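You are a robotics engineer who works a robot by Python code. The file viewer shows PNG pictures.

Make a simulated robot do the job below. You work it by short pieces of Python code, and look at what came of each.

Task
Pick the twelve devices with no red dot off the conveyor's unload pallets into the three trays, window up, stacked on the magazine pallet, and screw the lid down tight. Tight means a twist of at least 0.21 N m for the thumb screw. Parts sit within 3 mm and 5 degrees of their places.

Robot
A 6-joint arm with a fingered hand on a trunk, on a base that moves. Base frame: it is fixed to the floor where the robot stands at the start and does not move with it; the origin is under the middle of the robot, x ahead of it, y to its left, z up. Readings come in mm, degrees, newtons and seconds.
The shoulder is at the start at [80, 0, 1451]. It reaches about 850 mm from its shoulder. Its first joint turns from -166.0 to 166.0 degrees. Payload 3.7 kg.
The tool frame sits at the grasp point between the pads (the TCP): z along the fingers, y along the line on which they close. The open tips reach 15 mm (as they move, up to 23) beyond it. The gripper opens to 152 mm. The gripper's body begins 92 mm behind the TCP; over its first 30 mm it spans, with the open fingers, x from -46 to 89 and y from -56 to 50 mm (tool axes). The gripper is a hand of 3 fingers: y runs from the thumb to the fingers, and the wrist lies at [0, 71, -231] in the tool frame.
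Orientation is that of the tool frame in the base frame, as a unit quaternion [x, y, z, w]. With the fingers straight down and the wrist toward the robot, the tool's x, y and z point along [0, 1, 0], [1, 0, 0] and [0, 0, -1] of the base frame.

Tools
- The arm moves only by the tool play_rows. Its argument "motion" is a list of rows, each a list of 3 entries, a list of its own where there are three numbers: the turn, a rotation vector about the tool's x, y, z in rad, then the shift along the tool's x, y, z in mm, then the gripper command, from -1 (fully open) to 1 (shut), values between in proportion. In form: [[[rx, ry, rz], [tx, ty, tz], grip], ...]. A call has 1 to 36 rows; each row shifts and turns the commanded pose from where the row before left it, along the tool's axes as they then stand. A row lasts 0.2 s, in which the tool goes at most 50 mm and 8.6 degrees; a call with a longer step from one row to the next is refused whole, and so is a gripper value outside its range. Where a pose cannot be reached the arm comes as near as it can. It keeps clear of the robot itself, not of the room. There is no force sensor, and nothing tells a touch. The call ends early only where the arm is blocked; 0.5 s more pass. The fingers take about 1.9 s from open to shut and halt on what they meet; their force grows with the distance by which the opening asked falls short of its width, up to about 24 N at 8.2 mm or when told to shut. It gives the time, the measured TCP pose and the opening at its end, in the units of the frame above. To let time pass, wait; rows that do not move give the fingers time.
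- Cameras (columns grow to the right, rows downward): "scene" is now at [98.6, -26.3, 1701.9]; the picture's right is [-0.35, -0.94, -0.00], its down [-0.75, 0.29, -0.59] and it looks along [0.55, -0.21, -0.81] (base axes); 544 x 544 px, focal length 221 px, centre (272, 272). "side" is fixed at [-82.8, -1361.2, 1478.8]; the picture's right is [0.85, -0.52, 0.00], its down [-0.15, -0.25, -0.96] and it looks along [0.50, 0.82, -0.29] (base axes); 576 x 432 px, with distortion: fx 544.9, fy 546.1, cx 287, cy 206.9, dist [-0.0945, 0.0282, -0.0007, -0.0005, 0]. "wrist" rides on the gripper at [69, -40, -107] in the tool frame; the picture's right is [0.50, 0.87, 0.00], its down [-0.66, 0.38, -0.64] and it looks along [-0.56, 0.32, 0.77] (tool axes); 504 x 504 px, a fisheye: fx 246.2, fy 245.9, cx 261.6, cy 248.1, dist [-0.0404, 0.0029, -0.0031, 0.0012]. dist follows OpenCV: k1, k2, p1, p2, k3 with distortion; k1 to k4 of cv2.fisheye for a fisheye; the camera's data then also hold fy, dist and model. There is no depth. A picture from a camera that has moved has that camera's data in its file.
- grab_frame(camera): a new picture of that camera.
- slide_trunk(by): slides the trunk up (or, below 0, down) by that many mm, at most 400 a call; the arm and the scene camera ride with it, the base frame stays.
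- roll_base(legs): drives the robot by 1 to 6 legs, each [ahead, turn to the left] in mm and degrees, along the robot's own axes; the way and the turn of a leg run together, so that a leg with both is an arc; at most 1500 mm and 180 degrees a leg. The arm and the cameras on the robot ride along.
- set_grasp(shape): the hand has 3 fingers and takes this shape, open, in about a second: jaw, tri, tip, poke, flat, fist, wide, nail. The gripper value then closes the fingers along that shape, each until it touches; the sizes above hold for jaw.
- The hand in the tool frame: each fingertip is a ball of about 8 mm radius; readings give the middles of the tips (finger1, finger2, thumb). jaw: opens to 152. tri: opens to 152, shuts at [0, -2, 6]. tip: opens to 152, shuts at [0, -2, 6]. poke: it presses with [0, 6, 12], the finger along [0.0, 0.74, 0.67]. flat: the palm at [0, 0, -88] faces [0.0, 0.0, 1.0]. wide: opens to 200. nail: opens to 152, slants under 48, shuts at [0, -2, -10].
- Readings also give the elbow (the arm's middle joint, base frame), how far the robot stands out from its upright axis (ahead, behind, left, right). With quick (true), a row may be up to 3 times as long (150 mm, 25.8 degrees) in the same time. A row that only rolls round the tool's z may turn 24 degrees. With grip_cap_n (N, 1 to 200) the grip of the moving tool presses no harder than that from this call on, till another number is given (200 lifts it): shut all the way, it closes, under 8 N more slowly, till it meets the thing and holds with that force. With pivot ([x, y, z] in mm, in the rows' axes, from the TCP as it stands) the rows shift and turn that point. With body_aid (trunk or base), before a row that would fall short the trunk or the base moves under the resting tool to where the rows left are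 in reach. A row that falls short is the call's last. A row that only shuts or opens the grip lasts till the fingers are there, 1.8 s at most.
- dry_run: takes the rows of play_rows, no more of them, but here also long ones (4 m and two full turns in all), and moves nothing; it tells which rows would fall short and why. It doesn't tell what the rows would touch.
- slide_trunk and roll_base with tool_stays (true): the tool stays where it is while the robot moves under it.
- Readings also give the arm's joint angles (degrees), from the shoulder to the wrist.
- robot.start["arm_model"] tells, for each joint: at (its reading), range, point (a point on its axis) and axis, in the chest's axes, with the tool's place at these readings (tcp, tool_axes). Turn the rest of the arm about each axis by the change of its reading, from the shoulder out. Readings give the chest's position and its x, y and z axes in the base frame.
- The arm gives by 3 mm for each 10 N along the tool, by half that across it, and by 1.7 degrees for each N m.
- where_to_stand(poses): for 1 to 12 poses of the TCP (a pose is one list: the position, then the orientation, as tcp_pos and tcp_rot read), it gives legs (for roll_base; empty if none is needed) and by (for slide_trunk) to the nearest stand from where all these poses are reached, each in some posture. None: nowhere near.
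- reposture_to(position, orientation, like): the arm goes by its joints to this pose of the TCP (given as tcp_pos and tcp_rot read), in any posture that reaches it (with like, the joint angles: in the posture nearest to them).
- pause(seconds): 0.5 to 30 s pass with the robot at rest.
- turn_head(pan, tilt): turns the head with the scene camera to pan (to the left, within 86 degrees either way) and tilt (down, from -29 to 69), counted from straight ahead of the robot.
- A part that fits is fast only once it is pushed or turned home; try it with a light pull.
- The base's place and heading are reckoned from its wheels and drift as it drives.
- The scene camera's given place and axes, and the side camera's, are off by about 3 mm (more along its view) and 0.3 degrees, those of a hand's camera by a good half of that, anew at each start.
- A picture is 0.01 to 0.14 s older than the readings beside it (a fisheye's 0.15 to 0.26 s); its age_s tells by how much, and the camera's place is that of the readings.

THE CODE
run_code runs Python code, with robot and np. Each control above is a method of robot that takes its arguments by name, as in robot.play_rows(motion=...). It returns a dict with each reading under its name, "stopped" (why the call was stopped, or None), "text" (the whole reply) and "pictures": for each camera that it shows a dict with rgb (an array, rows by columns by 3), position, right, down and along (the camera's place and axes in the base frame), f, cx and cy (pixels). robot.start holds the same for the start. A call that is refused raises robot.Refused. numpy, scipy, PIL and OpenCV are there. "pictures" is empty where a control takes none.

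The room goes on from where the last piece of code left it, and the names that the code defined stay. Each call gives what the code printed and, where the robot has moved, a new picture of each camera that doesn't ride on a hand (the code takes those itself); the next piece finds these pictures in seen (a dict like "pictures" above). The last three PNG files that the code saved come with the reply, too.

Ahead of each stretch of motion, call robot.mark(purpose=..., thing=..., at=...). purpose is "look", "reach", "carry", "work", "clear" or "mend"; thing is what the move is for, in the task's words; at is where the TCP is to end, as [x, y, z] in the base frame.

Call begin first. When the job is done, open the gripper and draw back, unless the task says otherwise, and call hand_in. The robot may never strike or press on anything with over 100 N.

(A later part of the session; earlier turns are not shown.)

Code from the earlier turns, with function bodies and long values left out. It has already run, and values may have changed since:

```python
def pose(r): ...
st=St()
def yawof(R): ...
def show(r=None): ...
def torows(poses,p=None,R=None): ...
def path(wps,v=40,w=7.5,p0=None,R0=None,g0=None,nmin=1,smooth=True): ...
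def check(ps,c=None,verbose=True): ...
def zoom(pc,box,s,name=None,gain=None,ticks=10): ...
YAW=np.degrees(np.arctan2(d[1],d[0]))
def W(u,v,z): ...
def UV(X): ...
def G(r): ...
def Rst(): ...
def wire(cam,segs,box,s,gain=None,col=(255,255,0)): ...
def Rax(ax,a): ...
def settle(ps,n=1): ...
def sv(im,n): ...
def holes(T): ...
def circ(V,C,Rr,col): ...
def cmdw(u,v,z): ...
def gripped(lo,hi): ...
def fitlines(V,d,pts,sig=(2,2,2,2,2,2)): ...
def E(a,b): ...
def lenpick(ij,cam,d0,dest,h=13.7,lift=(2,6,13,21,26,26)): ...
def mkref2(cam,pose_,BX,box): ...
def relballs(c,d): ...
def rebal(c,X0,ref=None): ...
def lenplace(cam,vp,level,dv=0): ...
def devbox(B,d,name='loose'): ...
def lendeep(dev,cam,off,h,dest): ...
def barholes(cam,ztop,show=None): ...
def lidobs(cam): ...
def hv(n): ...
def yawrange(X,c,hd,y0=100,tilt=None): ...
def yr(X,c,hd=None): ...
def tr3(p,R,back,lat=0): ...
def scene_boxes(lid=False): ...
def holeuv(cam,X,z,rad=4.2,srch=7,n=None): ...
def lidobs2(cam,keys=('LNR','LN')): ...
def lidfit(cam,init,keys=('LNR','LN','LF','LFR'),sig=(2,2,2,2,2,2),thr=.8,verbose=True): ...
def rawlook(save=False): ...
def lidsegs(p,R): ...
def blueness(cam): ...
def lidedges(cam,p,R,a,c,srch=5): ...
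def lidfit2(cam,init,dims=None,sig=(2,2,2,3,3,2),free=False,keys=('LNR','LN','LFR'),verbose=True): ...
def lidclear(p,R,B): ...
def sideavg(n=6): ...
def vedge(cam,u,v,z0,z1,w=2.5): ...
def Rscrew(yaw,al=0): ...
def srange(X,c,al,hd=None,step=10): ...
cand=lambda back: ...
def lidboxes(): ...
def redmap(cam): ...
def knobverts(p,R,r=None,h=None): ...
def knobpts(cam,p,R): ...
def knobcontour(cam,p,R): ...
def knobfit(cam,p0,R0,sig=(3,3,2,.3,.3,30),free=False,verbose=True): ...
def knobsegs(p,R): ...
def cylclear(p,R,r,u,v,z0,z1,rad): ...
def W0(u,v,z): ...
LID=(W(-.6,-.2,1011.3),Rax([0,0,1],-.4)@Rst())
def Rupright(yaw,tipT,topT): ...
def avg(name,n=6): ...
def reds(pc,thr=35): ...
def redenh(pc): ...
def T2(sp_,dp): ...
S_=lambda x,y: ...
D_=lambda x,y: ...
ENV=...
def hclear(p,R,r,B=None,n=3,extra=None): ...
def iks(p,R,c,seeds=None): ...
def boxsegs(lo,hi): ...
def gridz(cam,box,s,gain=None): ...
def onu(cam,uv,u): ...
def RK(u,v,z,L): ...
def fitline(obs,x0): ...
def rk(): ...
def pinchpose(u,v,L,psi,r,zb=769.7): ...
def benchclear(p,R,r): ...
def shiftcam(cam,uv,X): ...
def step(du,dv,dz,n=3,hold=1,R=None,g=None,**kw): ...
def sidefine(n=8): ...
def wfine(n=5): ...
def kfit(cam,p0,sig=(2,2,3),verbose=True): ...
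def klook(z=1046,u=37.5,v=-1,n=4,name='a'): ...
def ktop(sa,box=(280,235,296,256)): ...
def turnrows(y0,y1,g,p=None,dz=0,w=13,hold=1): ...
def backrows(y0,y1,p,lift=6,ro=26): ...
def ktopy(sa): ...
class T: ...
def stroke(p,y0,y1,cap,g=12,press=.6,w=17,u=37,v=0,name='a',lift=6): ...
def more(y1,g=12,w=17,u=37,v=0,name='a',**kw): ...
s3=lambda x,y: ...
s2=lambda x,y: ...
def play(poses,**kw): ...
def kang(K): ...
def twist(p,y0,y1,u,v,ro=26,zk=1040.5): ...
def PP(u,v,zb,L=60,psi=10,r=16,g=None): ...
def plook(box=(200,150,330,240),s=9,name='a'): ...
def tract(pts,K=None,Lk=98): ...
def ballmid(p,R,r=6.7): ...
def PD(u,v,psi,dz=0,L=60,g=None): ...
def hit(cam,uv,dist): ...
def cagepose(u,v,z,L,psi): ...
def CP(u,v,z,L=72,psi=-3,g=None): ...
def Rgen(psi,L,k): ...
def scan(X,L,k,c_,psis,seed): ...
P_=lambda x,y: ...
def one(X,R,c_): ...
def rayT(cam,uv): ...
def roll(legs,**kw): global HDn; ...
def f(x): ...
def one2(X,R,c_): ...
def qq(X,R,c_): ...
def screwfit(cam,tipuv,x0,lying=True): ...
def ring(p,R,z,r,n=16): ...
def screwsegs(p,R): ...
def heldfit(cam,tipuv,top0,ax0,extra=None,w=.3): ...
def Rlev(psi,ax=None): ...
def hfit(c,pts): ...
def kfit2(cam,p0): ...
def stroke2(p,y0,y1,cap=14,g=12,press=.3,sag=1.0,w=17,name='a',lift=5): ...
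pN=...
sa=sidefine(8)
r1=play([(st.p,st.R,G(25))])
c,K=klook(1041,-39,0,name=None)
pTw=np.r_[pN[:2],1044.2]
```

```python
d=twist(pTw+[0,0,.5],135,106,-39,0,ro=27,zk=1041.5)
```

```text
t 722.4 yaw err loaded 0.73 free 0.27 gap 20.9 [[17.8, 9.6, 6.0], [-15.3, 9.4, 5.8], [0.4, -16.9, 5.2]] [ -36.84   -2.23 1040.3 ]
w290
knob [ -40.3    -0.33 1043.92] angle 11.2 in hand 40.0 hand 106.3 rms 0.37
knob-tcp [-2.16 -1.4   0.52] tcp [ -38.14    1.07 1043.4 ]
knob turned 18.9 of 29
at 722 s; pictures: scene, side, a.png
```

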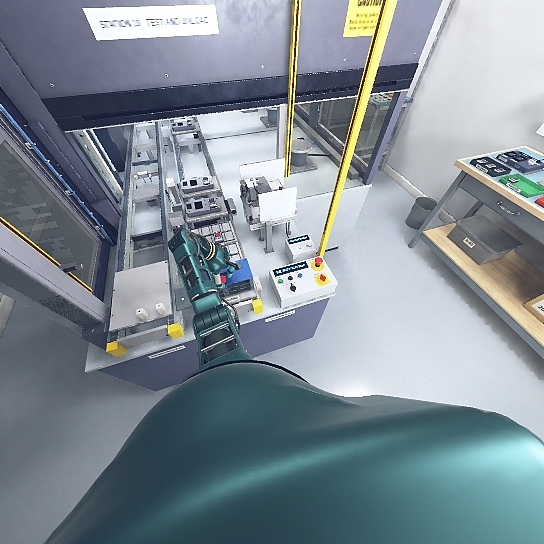

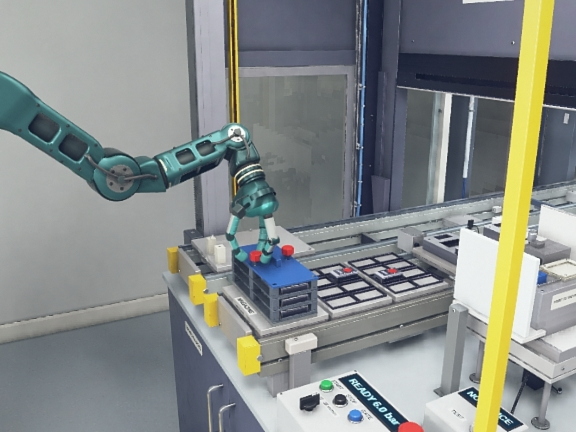

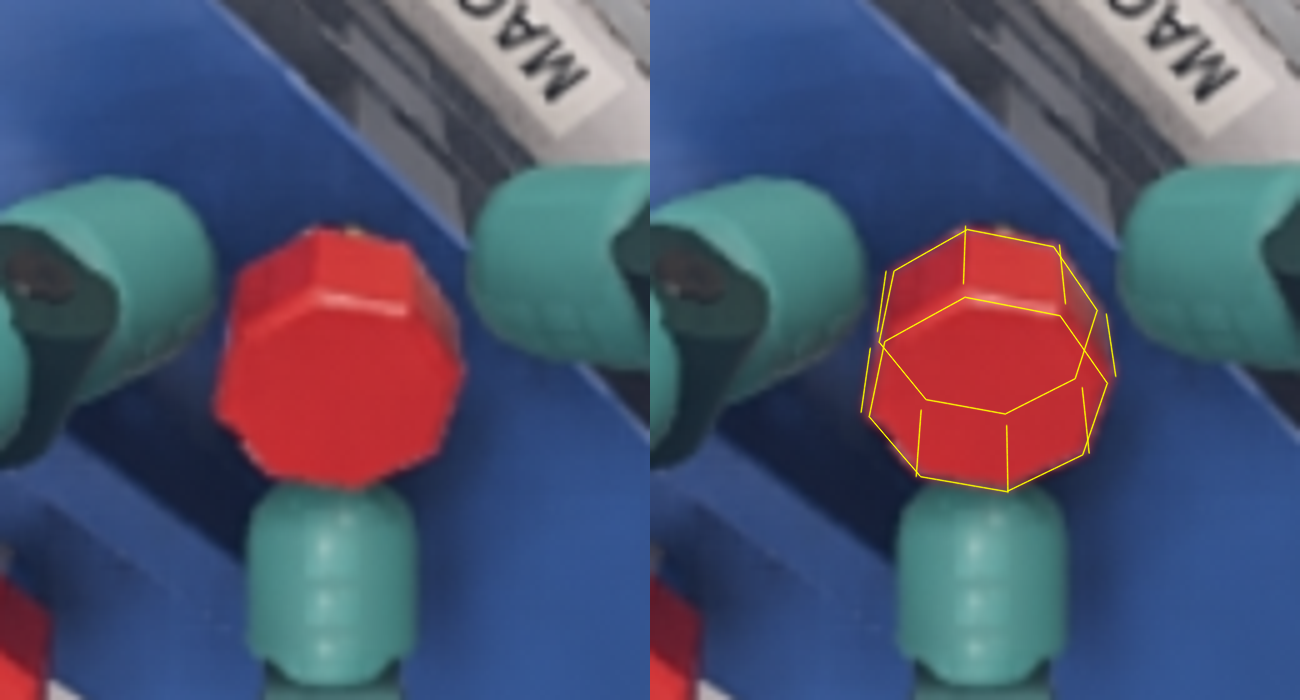

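```python
d=twist(pTw+[0,0,.3],135,106,-39,0,ro=27,zk=1041.5)
```

```text
t 727.2 yaw err loaded 0.73 free 0.27 gap 23.1 [[18.3, 9.4, 6.0], [-15.5, 8.1, 5.7], [-0.6, -17.5, 6.0]] [ -35.63   -0.11 1041.3 ]
w291
knob [ -41.33   -0.15 1042.47] angle 6.7 in hand 35.5 hand 106.3 rms 0.37
knob-tcp [-2.61 -0.87  0.97] tcp [ -38.71    0.72 1041.5 ]
knob turned 4.5 of 29
at 727 s; pictures: scene, side, a.png
```

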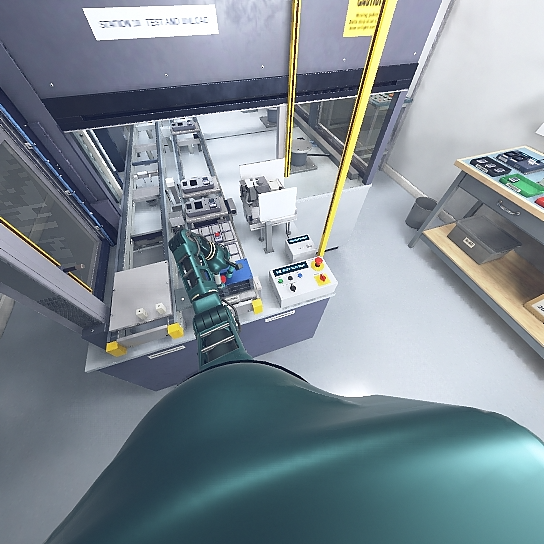

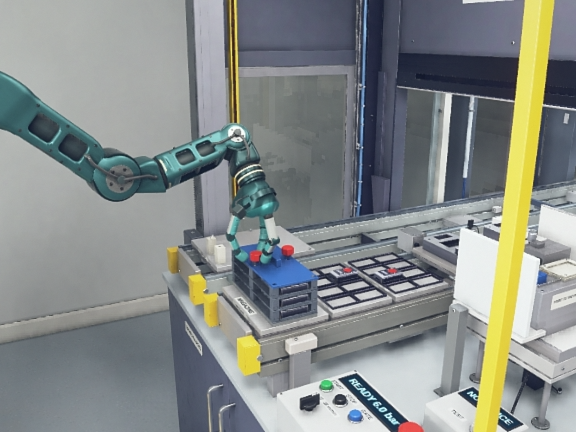

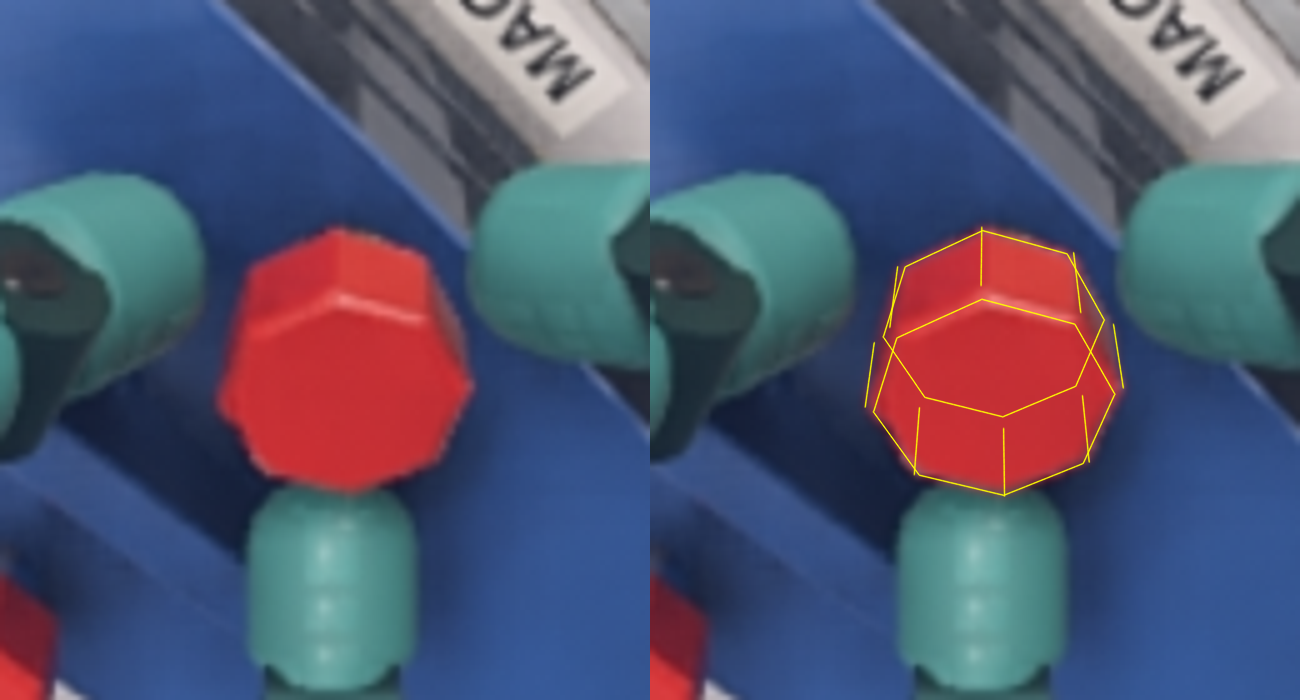

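```python
ENV['knobN']=([-53,-14,1011],[-25,14,1042]); ENV['knobF']=([23,-15,1011],[52,13,1042])
off_=np.array([1.0,3.2,-3.2])
pF=W(37.4,-1,1041.8)-off_
wp=[(st.p+[0,0,24],Rscrew(112),G(28)),(W(0,0,1072)-off_,Rscrew(140),G(28)),(pF+[0,0,20],Rscrew(168),G(27))]
ps=settle(path(wp,v=18,w=7.5),0); e,Q,EL=check(ps); print([hclear(p+off_,R,46-38*g,n=1)[0][:2] for p,R,g in ps])
dr=robot.dry_run(motion=torows(ps+[(pF,Rscrew(168),G(26)),(pF,Rscrew(146),G(26))]))['text']; print(dr); assert 'would fall short' not in dr
robot.mark(purpose='reach',thing='knob of the far thumb screw',at=W(37.4,-1,1042).tolist())
play(ps); show()
c,K=klook(1041,37.5,-1,name='b'); sv(zoom(c,(0,0,504,504),2),'a')
```

```text
rows 10 maxerr 0.0 qmin [  -5.   39.    0.   59.  -40.  -97. -166.] qmax [   1.   46.    0.   74.   -9.  -66. -110.] lowest elbow [ 136. -348. 1233.]
[(-0.4, 'knobN'), (7.8, 'knobN'), (10.7, 'knobN'), (9.8, 'knobN'), (10.9, 'knobN'), (11.0, 'knobN'), (9.4, 'knobF'), (6.4, 'knobF'), (6.2, 'knobF'), (4.5, 'knobF')]
every row is in reach
fingertips at the last pose, as now bent (base frame): [[467.0, -419.0, 1036.0], [496.0, -383.0, 1036.0], [512.0, -425.0, 1037.0]]
t 729.5 tcp [ 490.3 -409.7 1063.6] yaw 162.8 z [-0.   -0.01 -1.  ] err [ 0.54  2.92 -1.4 ] [-0.3   0.21 -0.11] gap 39.8 stop None
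  q [0.2, 46.1, 0.0, 57.9, -10.0, -65.3, -165.3] chest [-187.4, -349.9, 1474.6] tips [[24.4, 13.7, 6.4], [-23.9, 14.0, 5.7], [1.0, -27.7, 6.4]]
w292
knob [  39.25   -1.28 1041.77] angle 18.5 in hand 30.6 hand 167.9 rms 0.32
knob-tcp [  2.28   0.04 -21.83] tcp [  36.97   -1.32 1063.6 ]
at 730 s; pictures: scene, side, b.png, a.png
```

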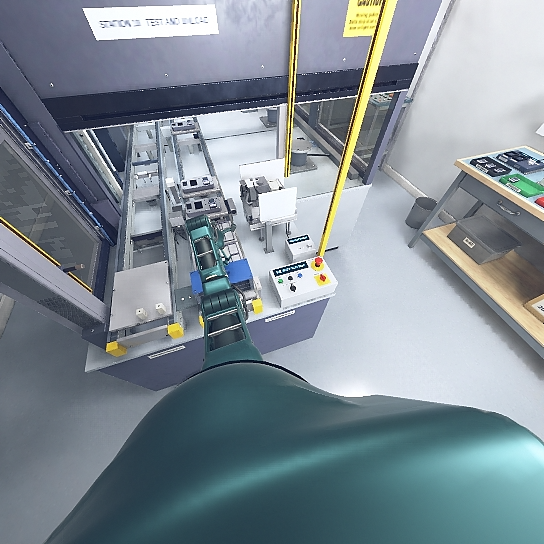

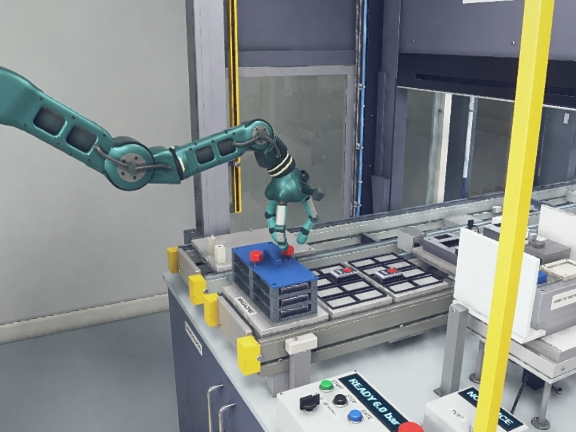

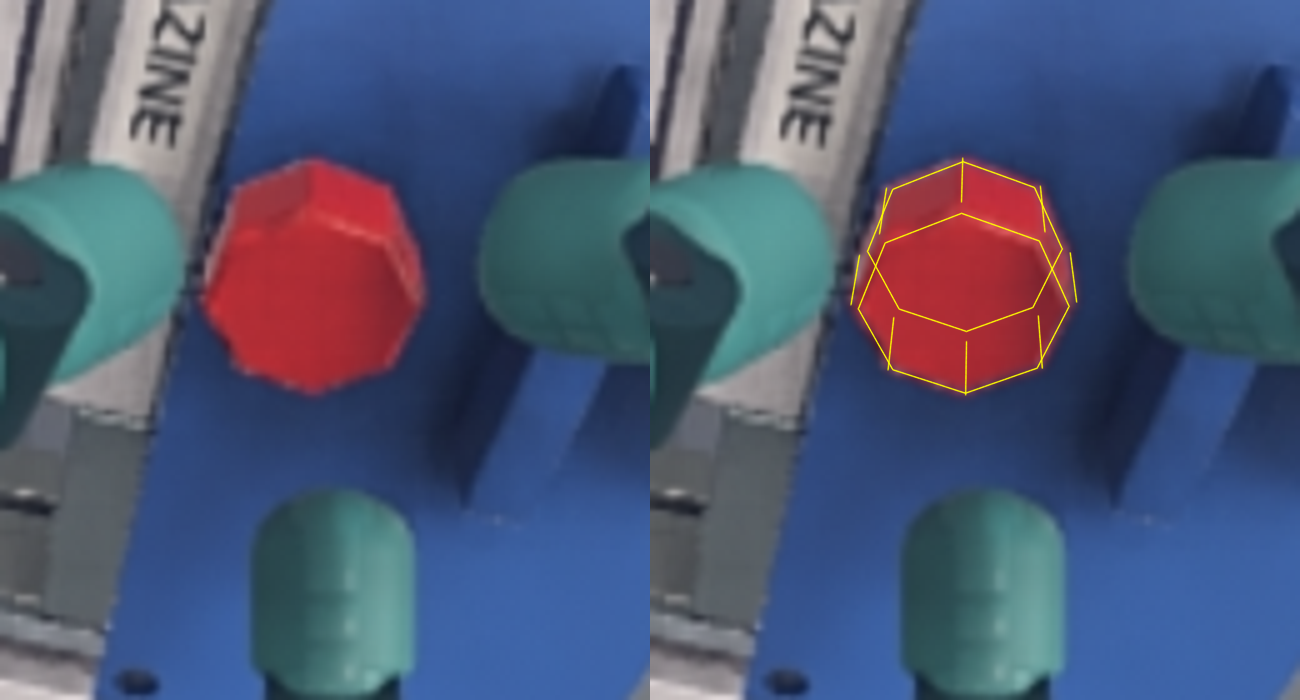

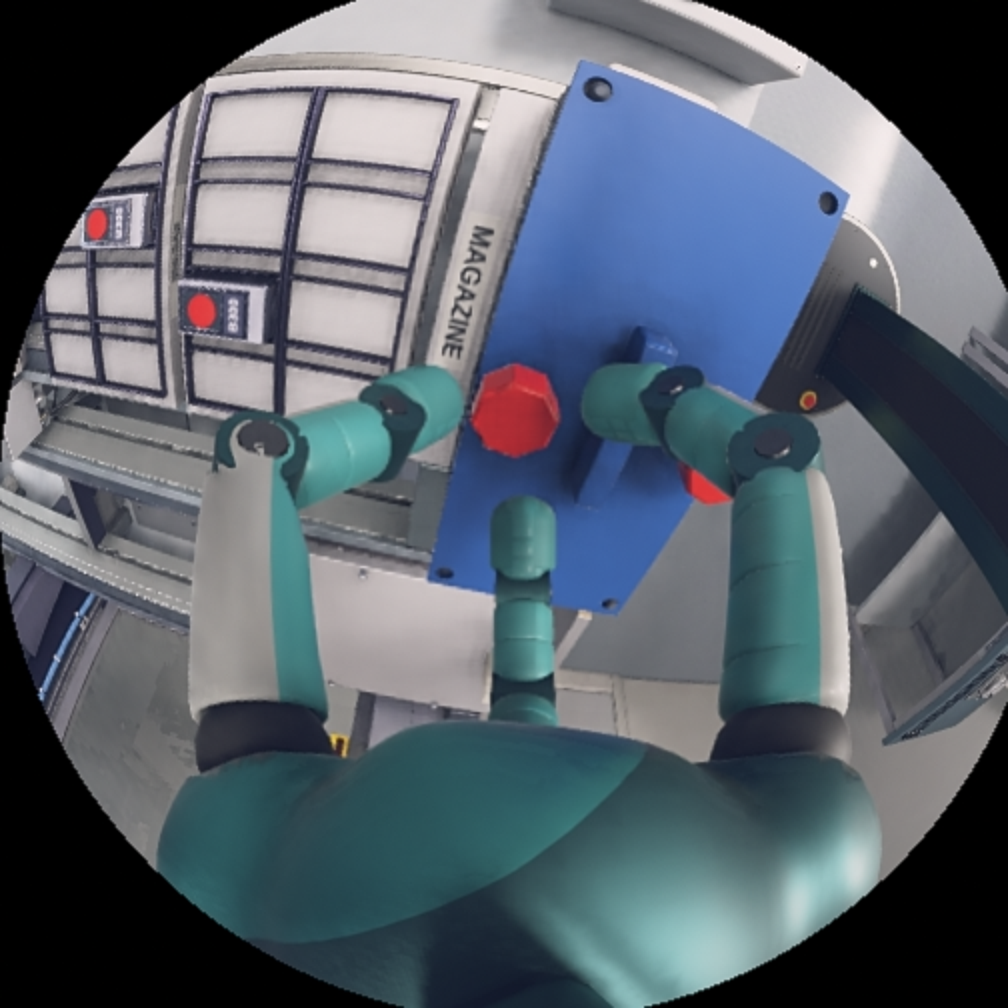

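```python
T.ang=kang(K); a0=T.ang
pF=st.p+Rst()@[2.0,0,-21.8]
robot.mark(purpose='work',thing='far thumb screw, final tightening',at=W(39,-1,1042).tolist())
ps=path([(pF+[0,0,10],Rscrew(169),G(26.5)),(pF,Rscrew(170),G(25))],v=8)
rows=ps+[(pF,Rscrew(170),G(10))]*2+[(pF,Rscrew(y),G(10)) for y in (164,158,152,146)]
r0=play(rows,grip_cap_n=200); T.y=146
r1=play([(st.p,st.R,G(25))]); print('t',r1['time_s'],'yaw err loaded %.2f free %.2f'%(yawof(pose(r0)[1])-YAW-146,yawof(pose(r1)[1])-YAW-146),r0['fingertips'],r1['fingertips'],UV(pose(r0)[0]))
c,K=klook(1041,38.5,-1); T.ang=kang(K); print('turned',(a0-T.ang+8)%45-8)
```

```text
t 734.3 yaw err loaded 0.83 free 0.32 [[18.6, 11.1, 4.2], [-15.6, 9.1, 4.1], [0.1, -13.7, 3.7]] [[19.7, 10.1, 5.0], [-18.9, 10.5, 4.0], [-0.3, -18.5, 4.5]] [  41.2    -1.44 1040.5 ]
w293
knob [  37.26   -1.29 1041.68] angle 6.7 in hand 40.4 hand 146.3 rms 0.40
knob-tcp [-2.76  0.45  1.28] tcp [  40.02   -1.75 1040.4 ]
turned 11.755564412992207
at 734 s; pictures: scene, side, a.png
```

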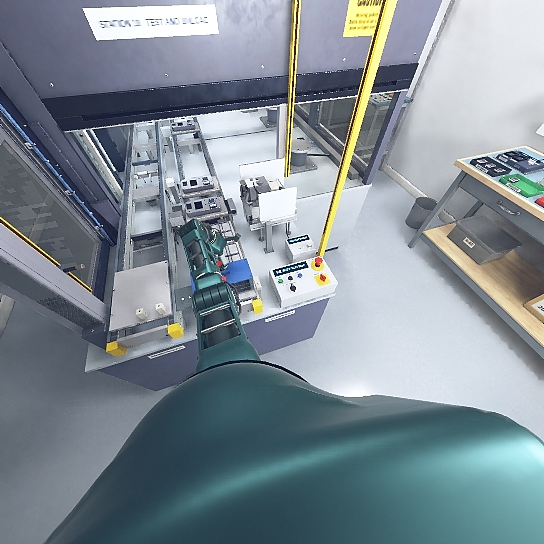

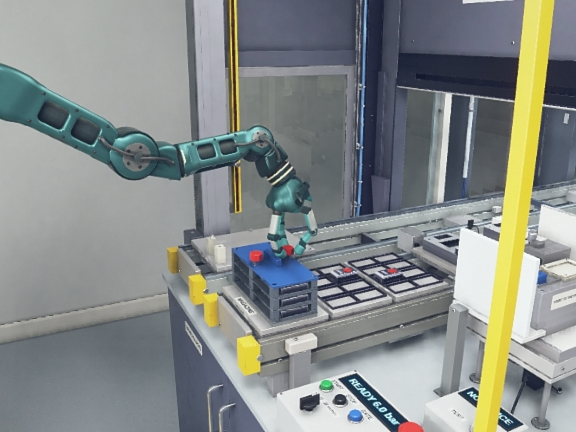

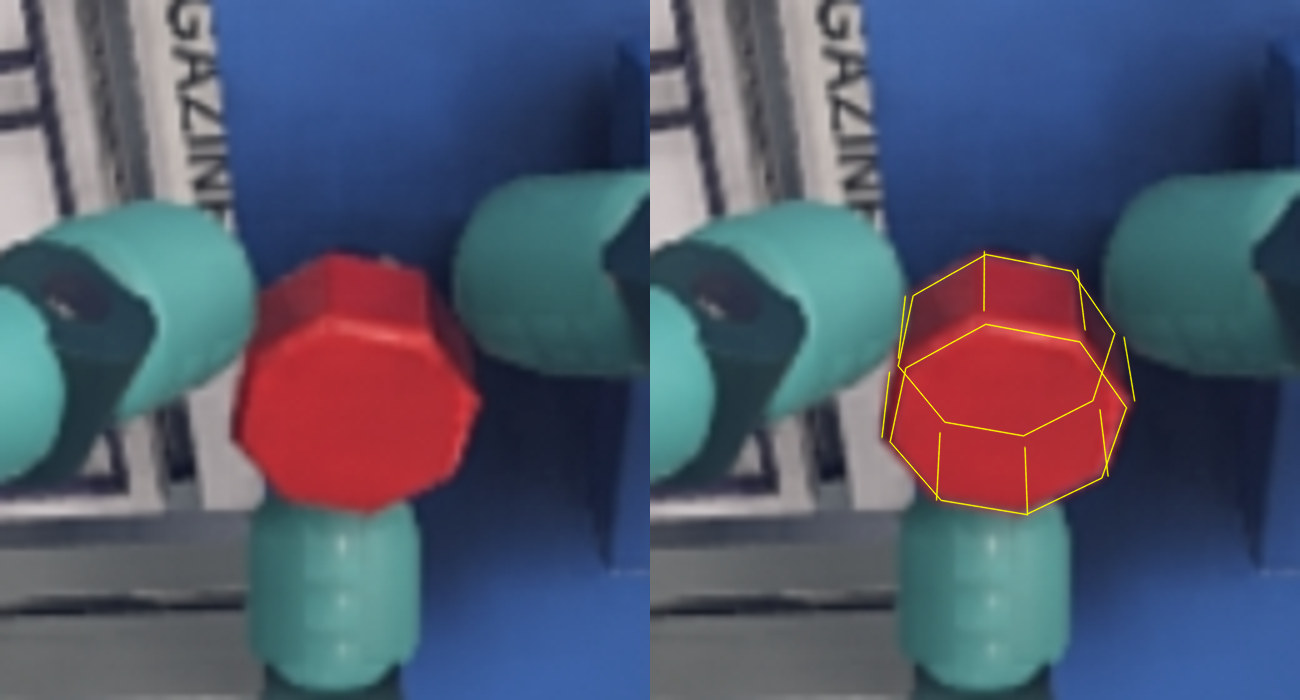

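```python
p0_=st.p.copy()
Rf=Rax([0,-1,0],18)@Rscrew(140); pf=W(-130,0,1160)
ps=[(p0_+[0,0,2],st.R,G(27.5)),(p0_+[0,0,9],st.R,G(29))]
ps+=path([(p0_+[0,0,40],st.R,G(36)),(W(-30,0,1135),Rax([0,-1,0],9)@Rscrew(143),G(58)),(pf,Rf,-1)],v=30,p0=ps[-1][0],R0=st.R,g0=G(29))
ps=settle(ps,1); e,Q,EL=check(ps); print([hclear(p+off_,R,min(46-38*g,50),n=1)[0][:2] for p,R,g in ps])
dr=robot.dry_run(motion=torows(ps))['text']; print(dr); assert 'would fall short' not in dr
robot.mark(purpose='clear',thing='lid and thumb screws',at=pf.tolist())
play(ps); show()
c=wfine(5); sv(zoom(c,(0,0,504,504),2),'a'); sa=sidefine(10); sv(zoom(sa,(180,200,460,360),4),'b'); s_=avg('scene',6); sv(zoom(s_,(90,190,350,370),4),'c')
```

```text
rows 12 maxerr 0.0 qmin [  -7.   18.    0.   48.  -31.  -98. -146.] qmax [  -2.   49.    0.  128.  -24.  -66. -138.] lowest elbow [  34. -347. 1163.]
[(-2.8, 'handle'), (1.7, 'handle'), (8.2, 'knobF'), (28.2, 'knobF'), (42.0, 'knobN'), (56.0, 'knobN'), (71.0, 'knobN'), (90.2, 'knobN'), (102.8, 'knobN'), (110.3, 'knobN'), (115.0, 'knobN'), (115.0, 'knobN')]
every row is in reach
fingertips at the last pose, as now bent (base frame): [[307.0, -396.0, 1146.0], [332.0, -369.0, 1155.0], [340.0, -403.0, 1158.0]]
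t 737.2 tcp [ 326.4 -389.8 1156.8] yaw 133.6 z [ 0.31 -0.03 -0.95] err [ 2.28  3.64 -3.2 ] [-0.07 -0.07  0.15] gap 135.5 stop None
  q [-7.3, 18.2, 0.0, 127.8, -31.6, -96.9, -145.1] chest [-187.3, -350.9, 1475.3] tips [[69.8, 39.5, 5.8], [-69.3, 40.8, 6.0], [-0.6, -81.2, 6.1]]
w294
at 737 s; pictures: scene, side, a.png, b.png, c.png
```

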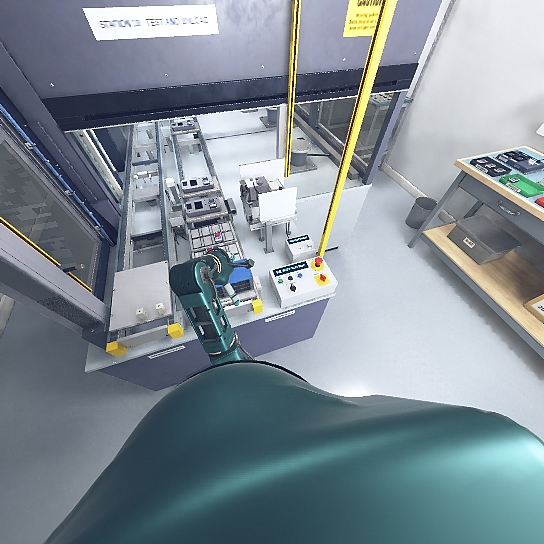

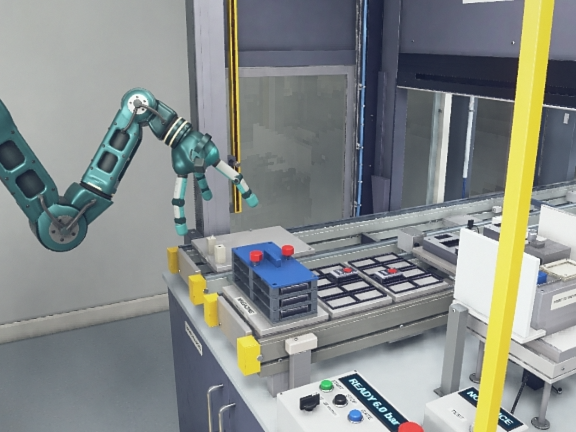

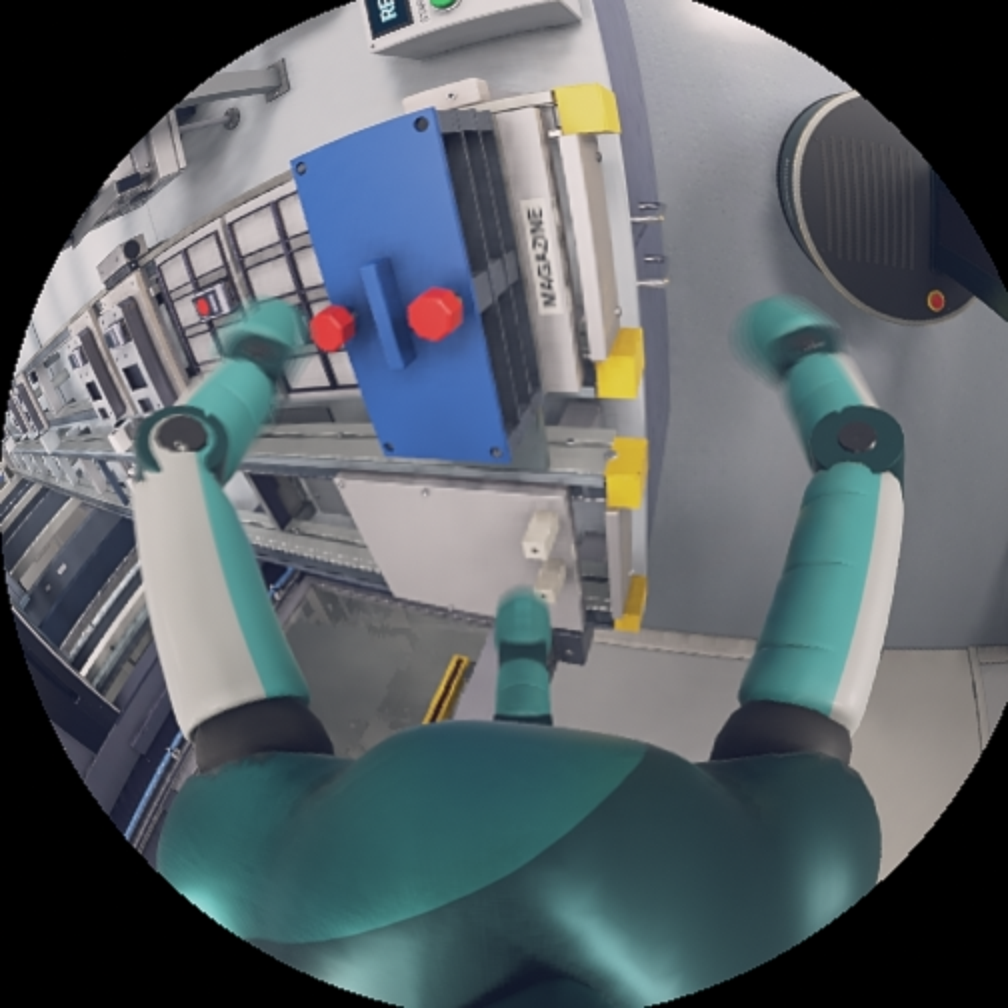

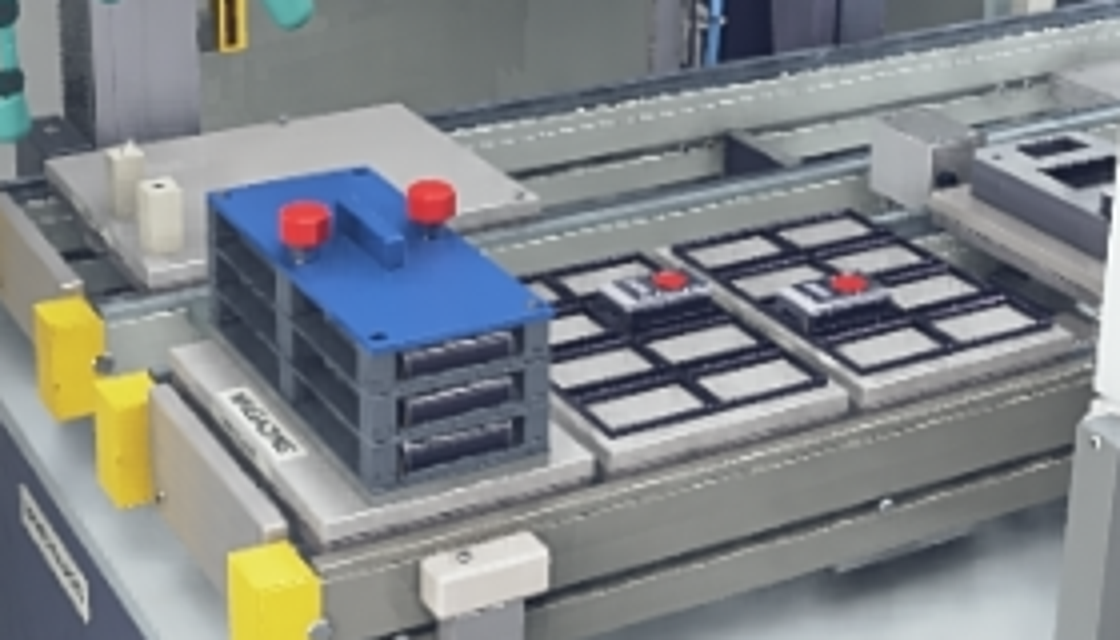

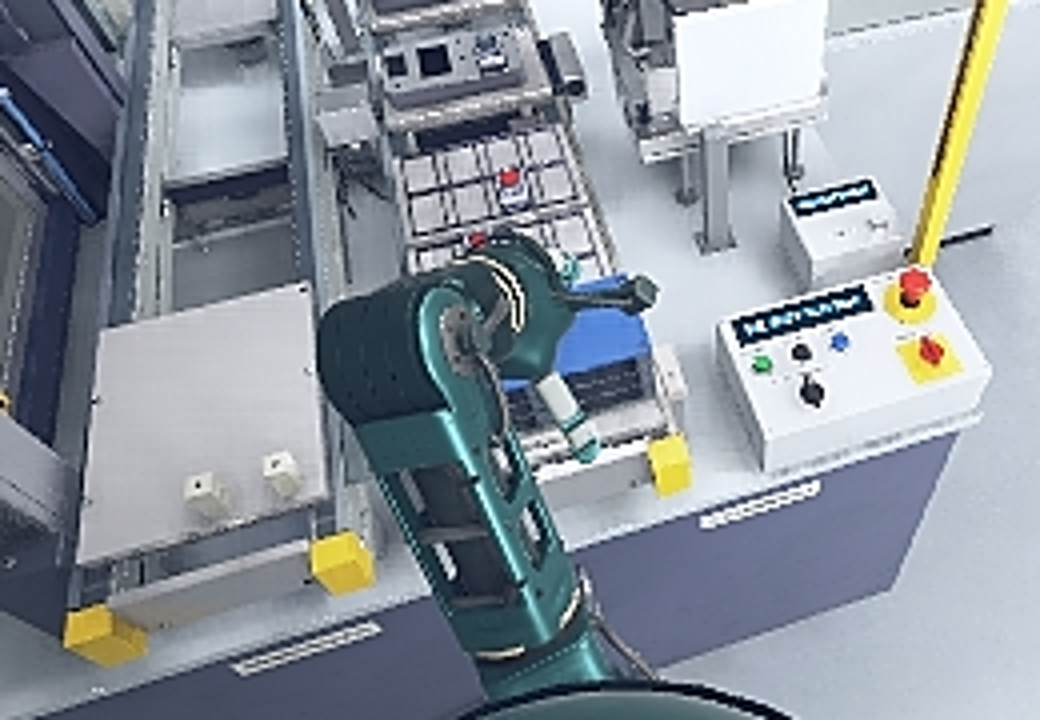

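```python
c=wfine(8)
KN_=kfit(c,W(-39,0,1041)); KF_=kfit(c,W(38,-1,1041))
try: L_=lidfit2(c,LID)
except Exception as e: print(e)
sv(np.hstack([zoom(c,(140,120,260,200),6),wire(c,knobsegs(*KN_)+knobsegs(*KF_),np.array([140,120,260,200]),6)]),'a')
sv(zoom(c,(130,40,330,250),5),'b')
sa=sidefine(16); sv(zoom(sa,(225,235,325,330),10),'c')
```

```text
w295
knob [ -41.69   -2.39 1047.84] angle 4.6 in hand 0.9 hand 138.7 rms 0.25
knob [  30.98   -3.   1049.11] angle 1.8 in hand 43.1 hand 138.7 rms 0.41
lid2 uvz [  -0.58    0.44 1012.24] rot(u,v,z) [-0.4  -1.24 -0.95] dims 52.1 117.3 [(0, 1, 48), (0, -1, 53), (1, 1, 29), (1, -1, 31)] rms 0.27
at 737 s; pictures: a.png, b.png, c.png
```

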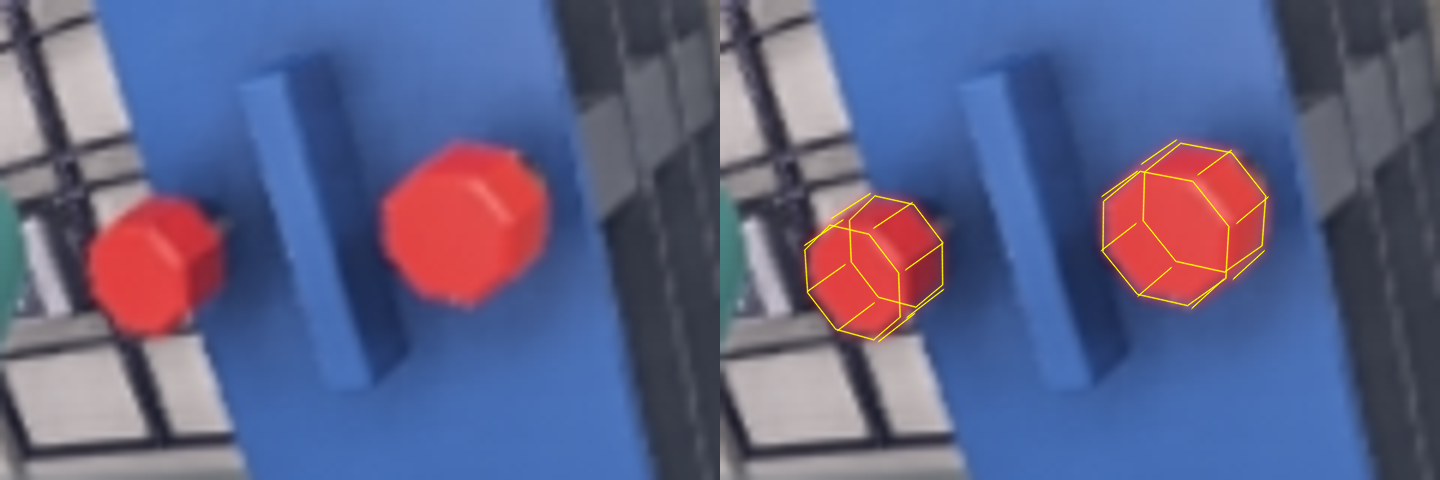

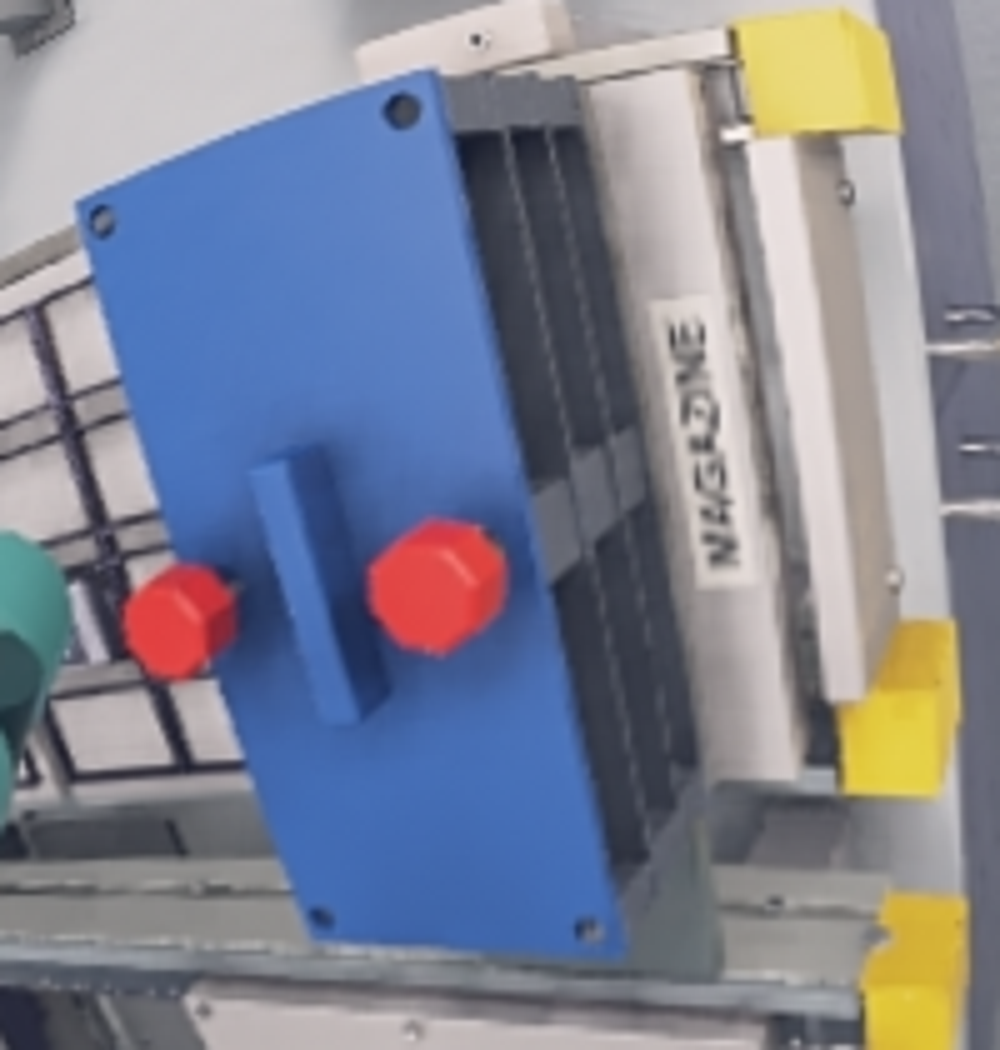

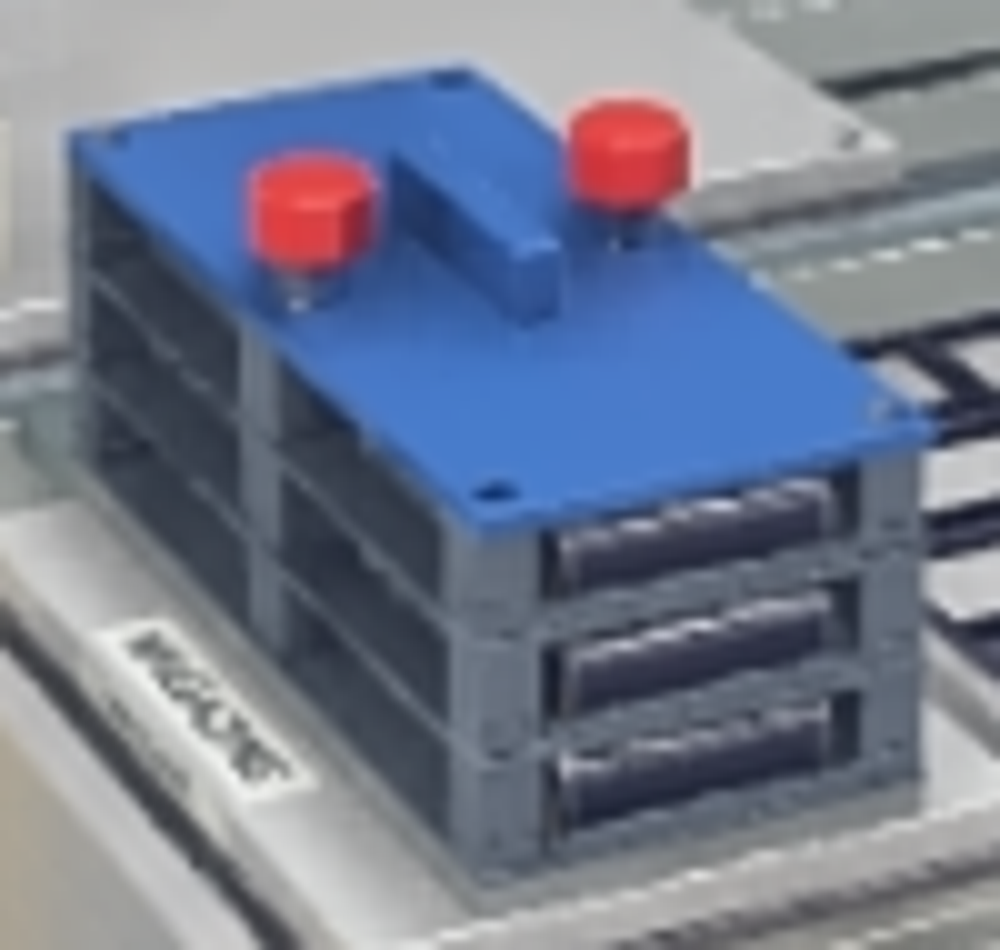

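Request:
hand_in()

```text
Handed in.
```

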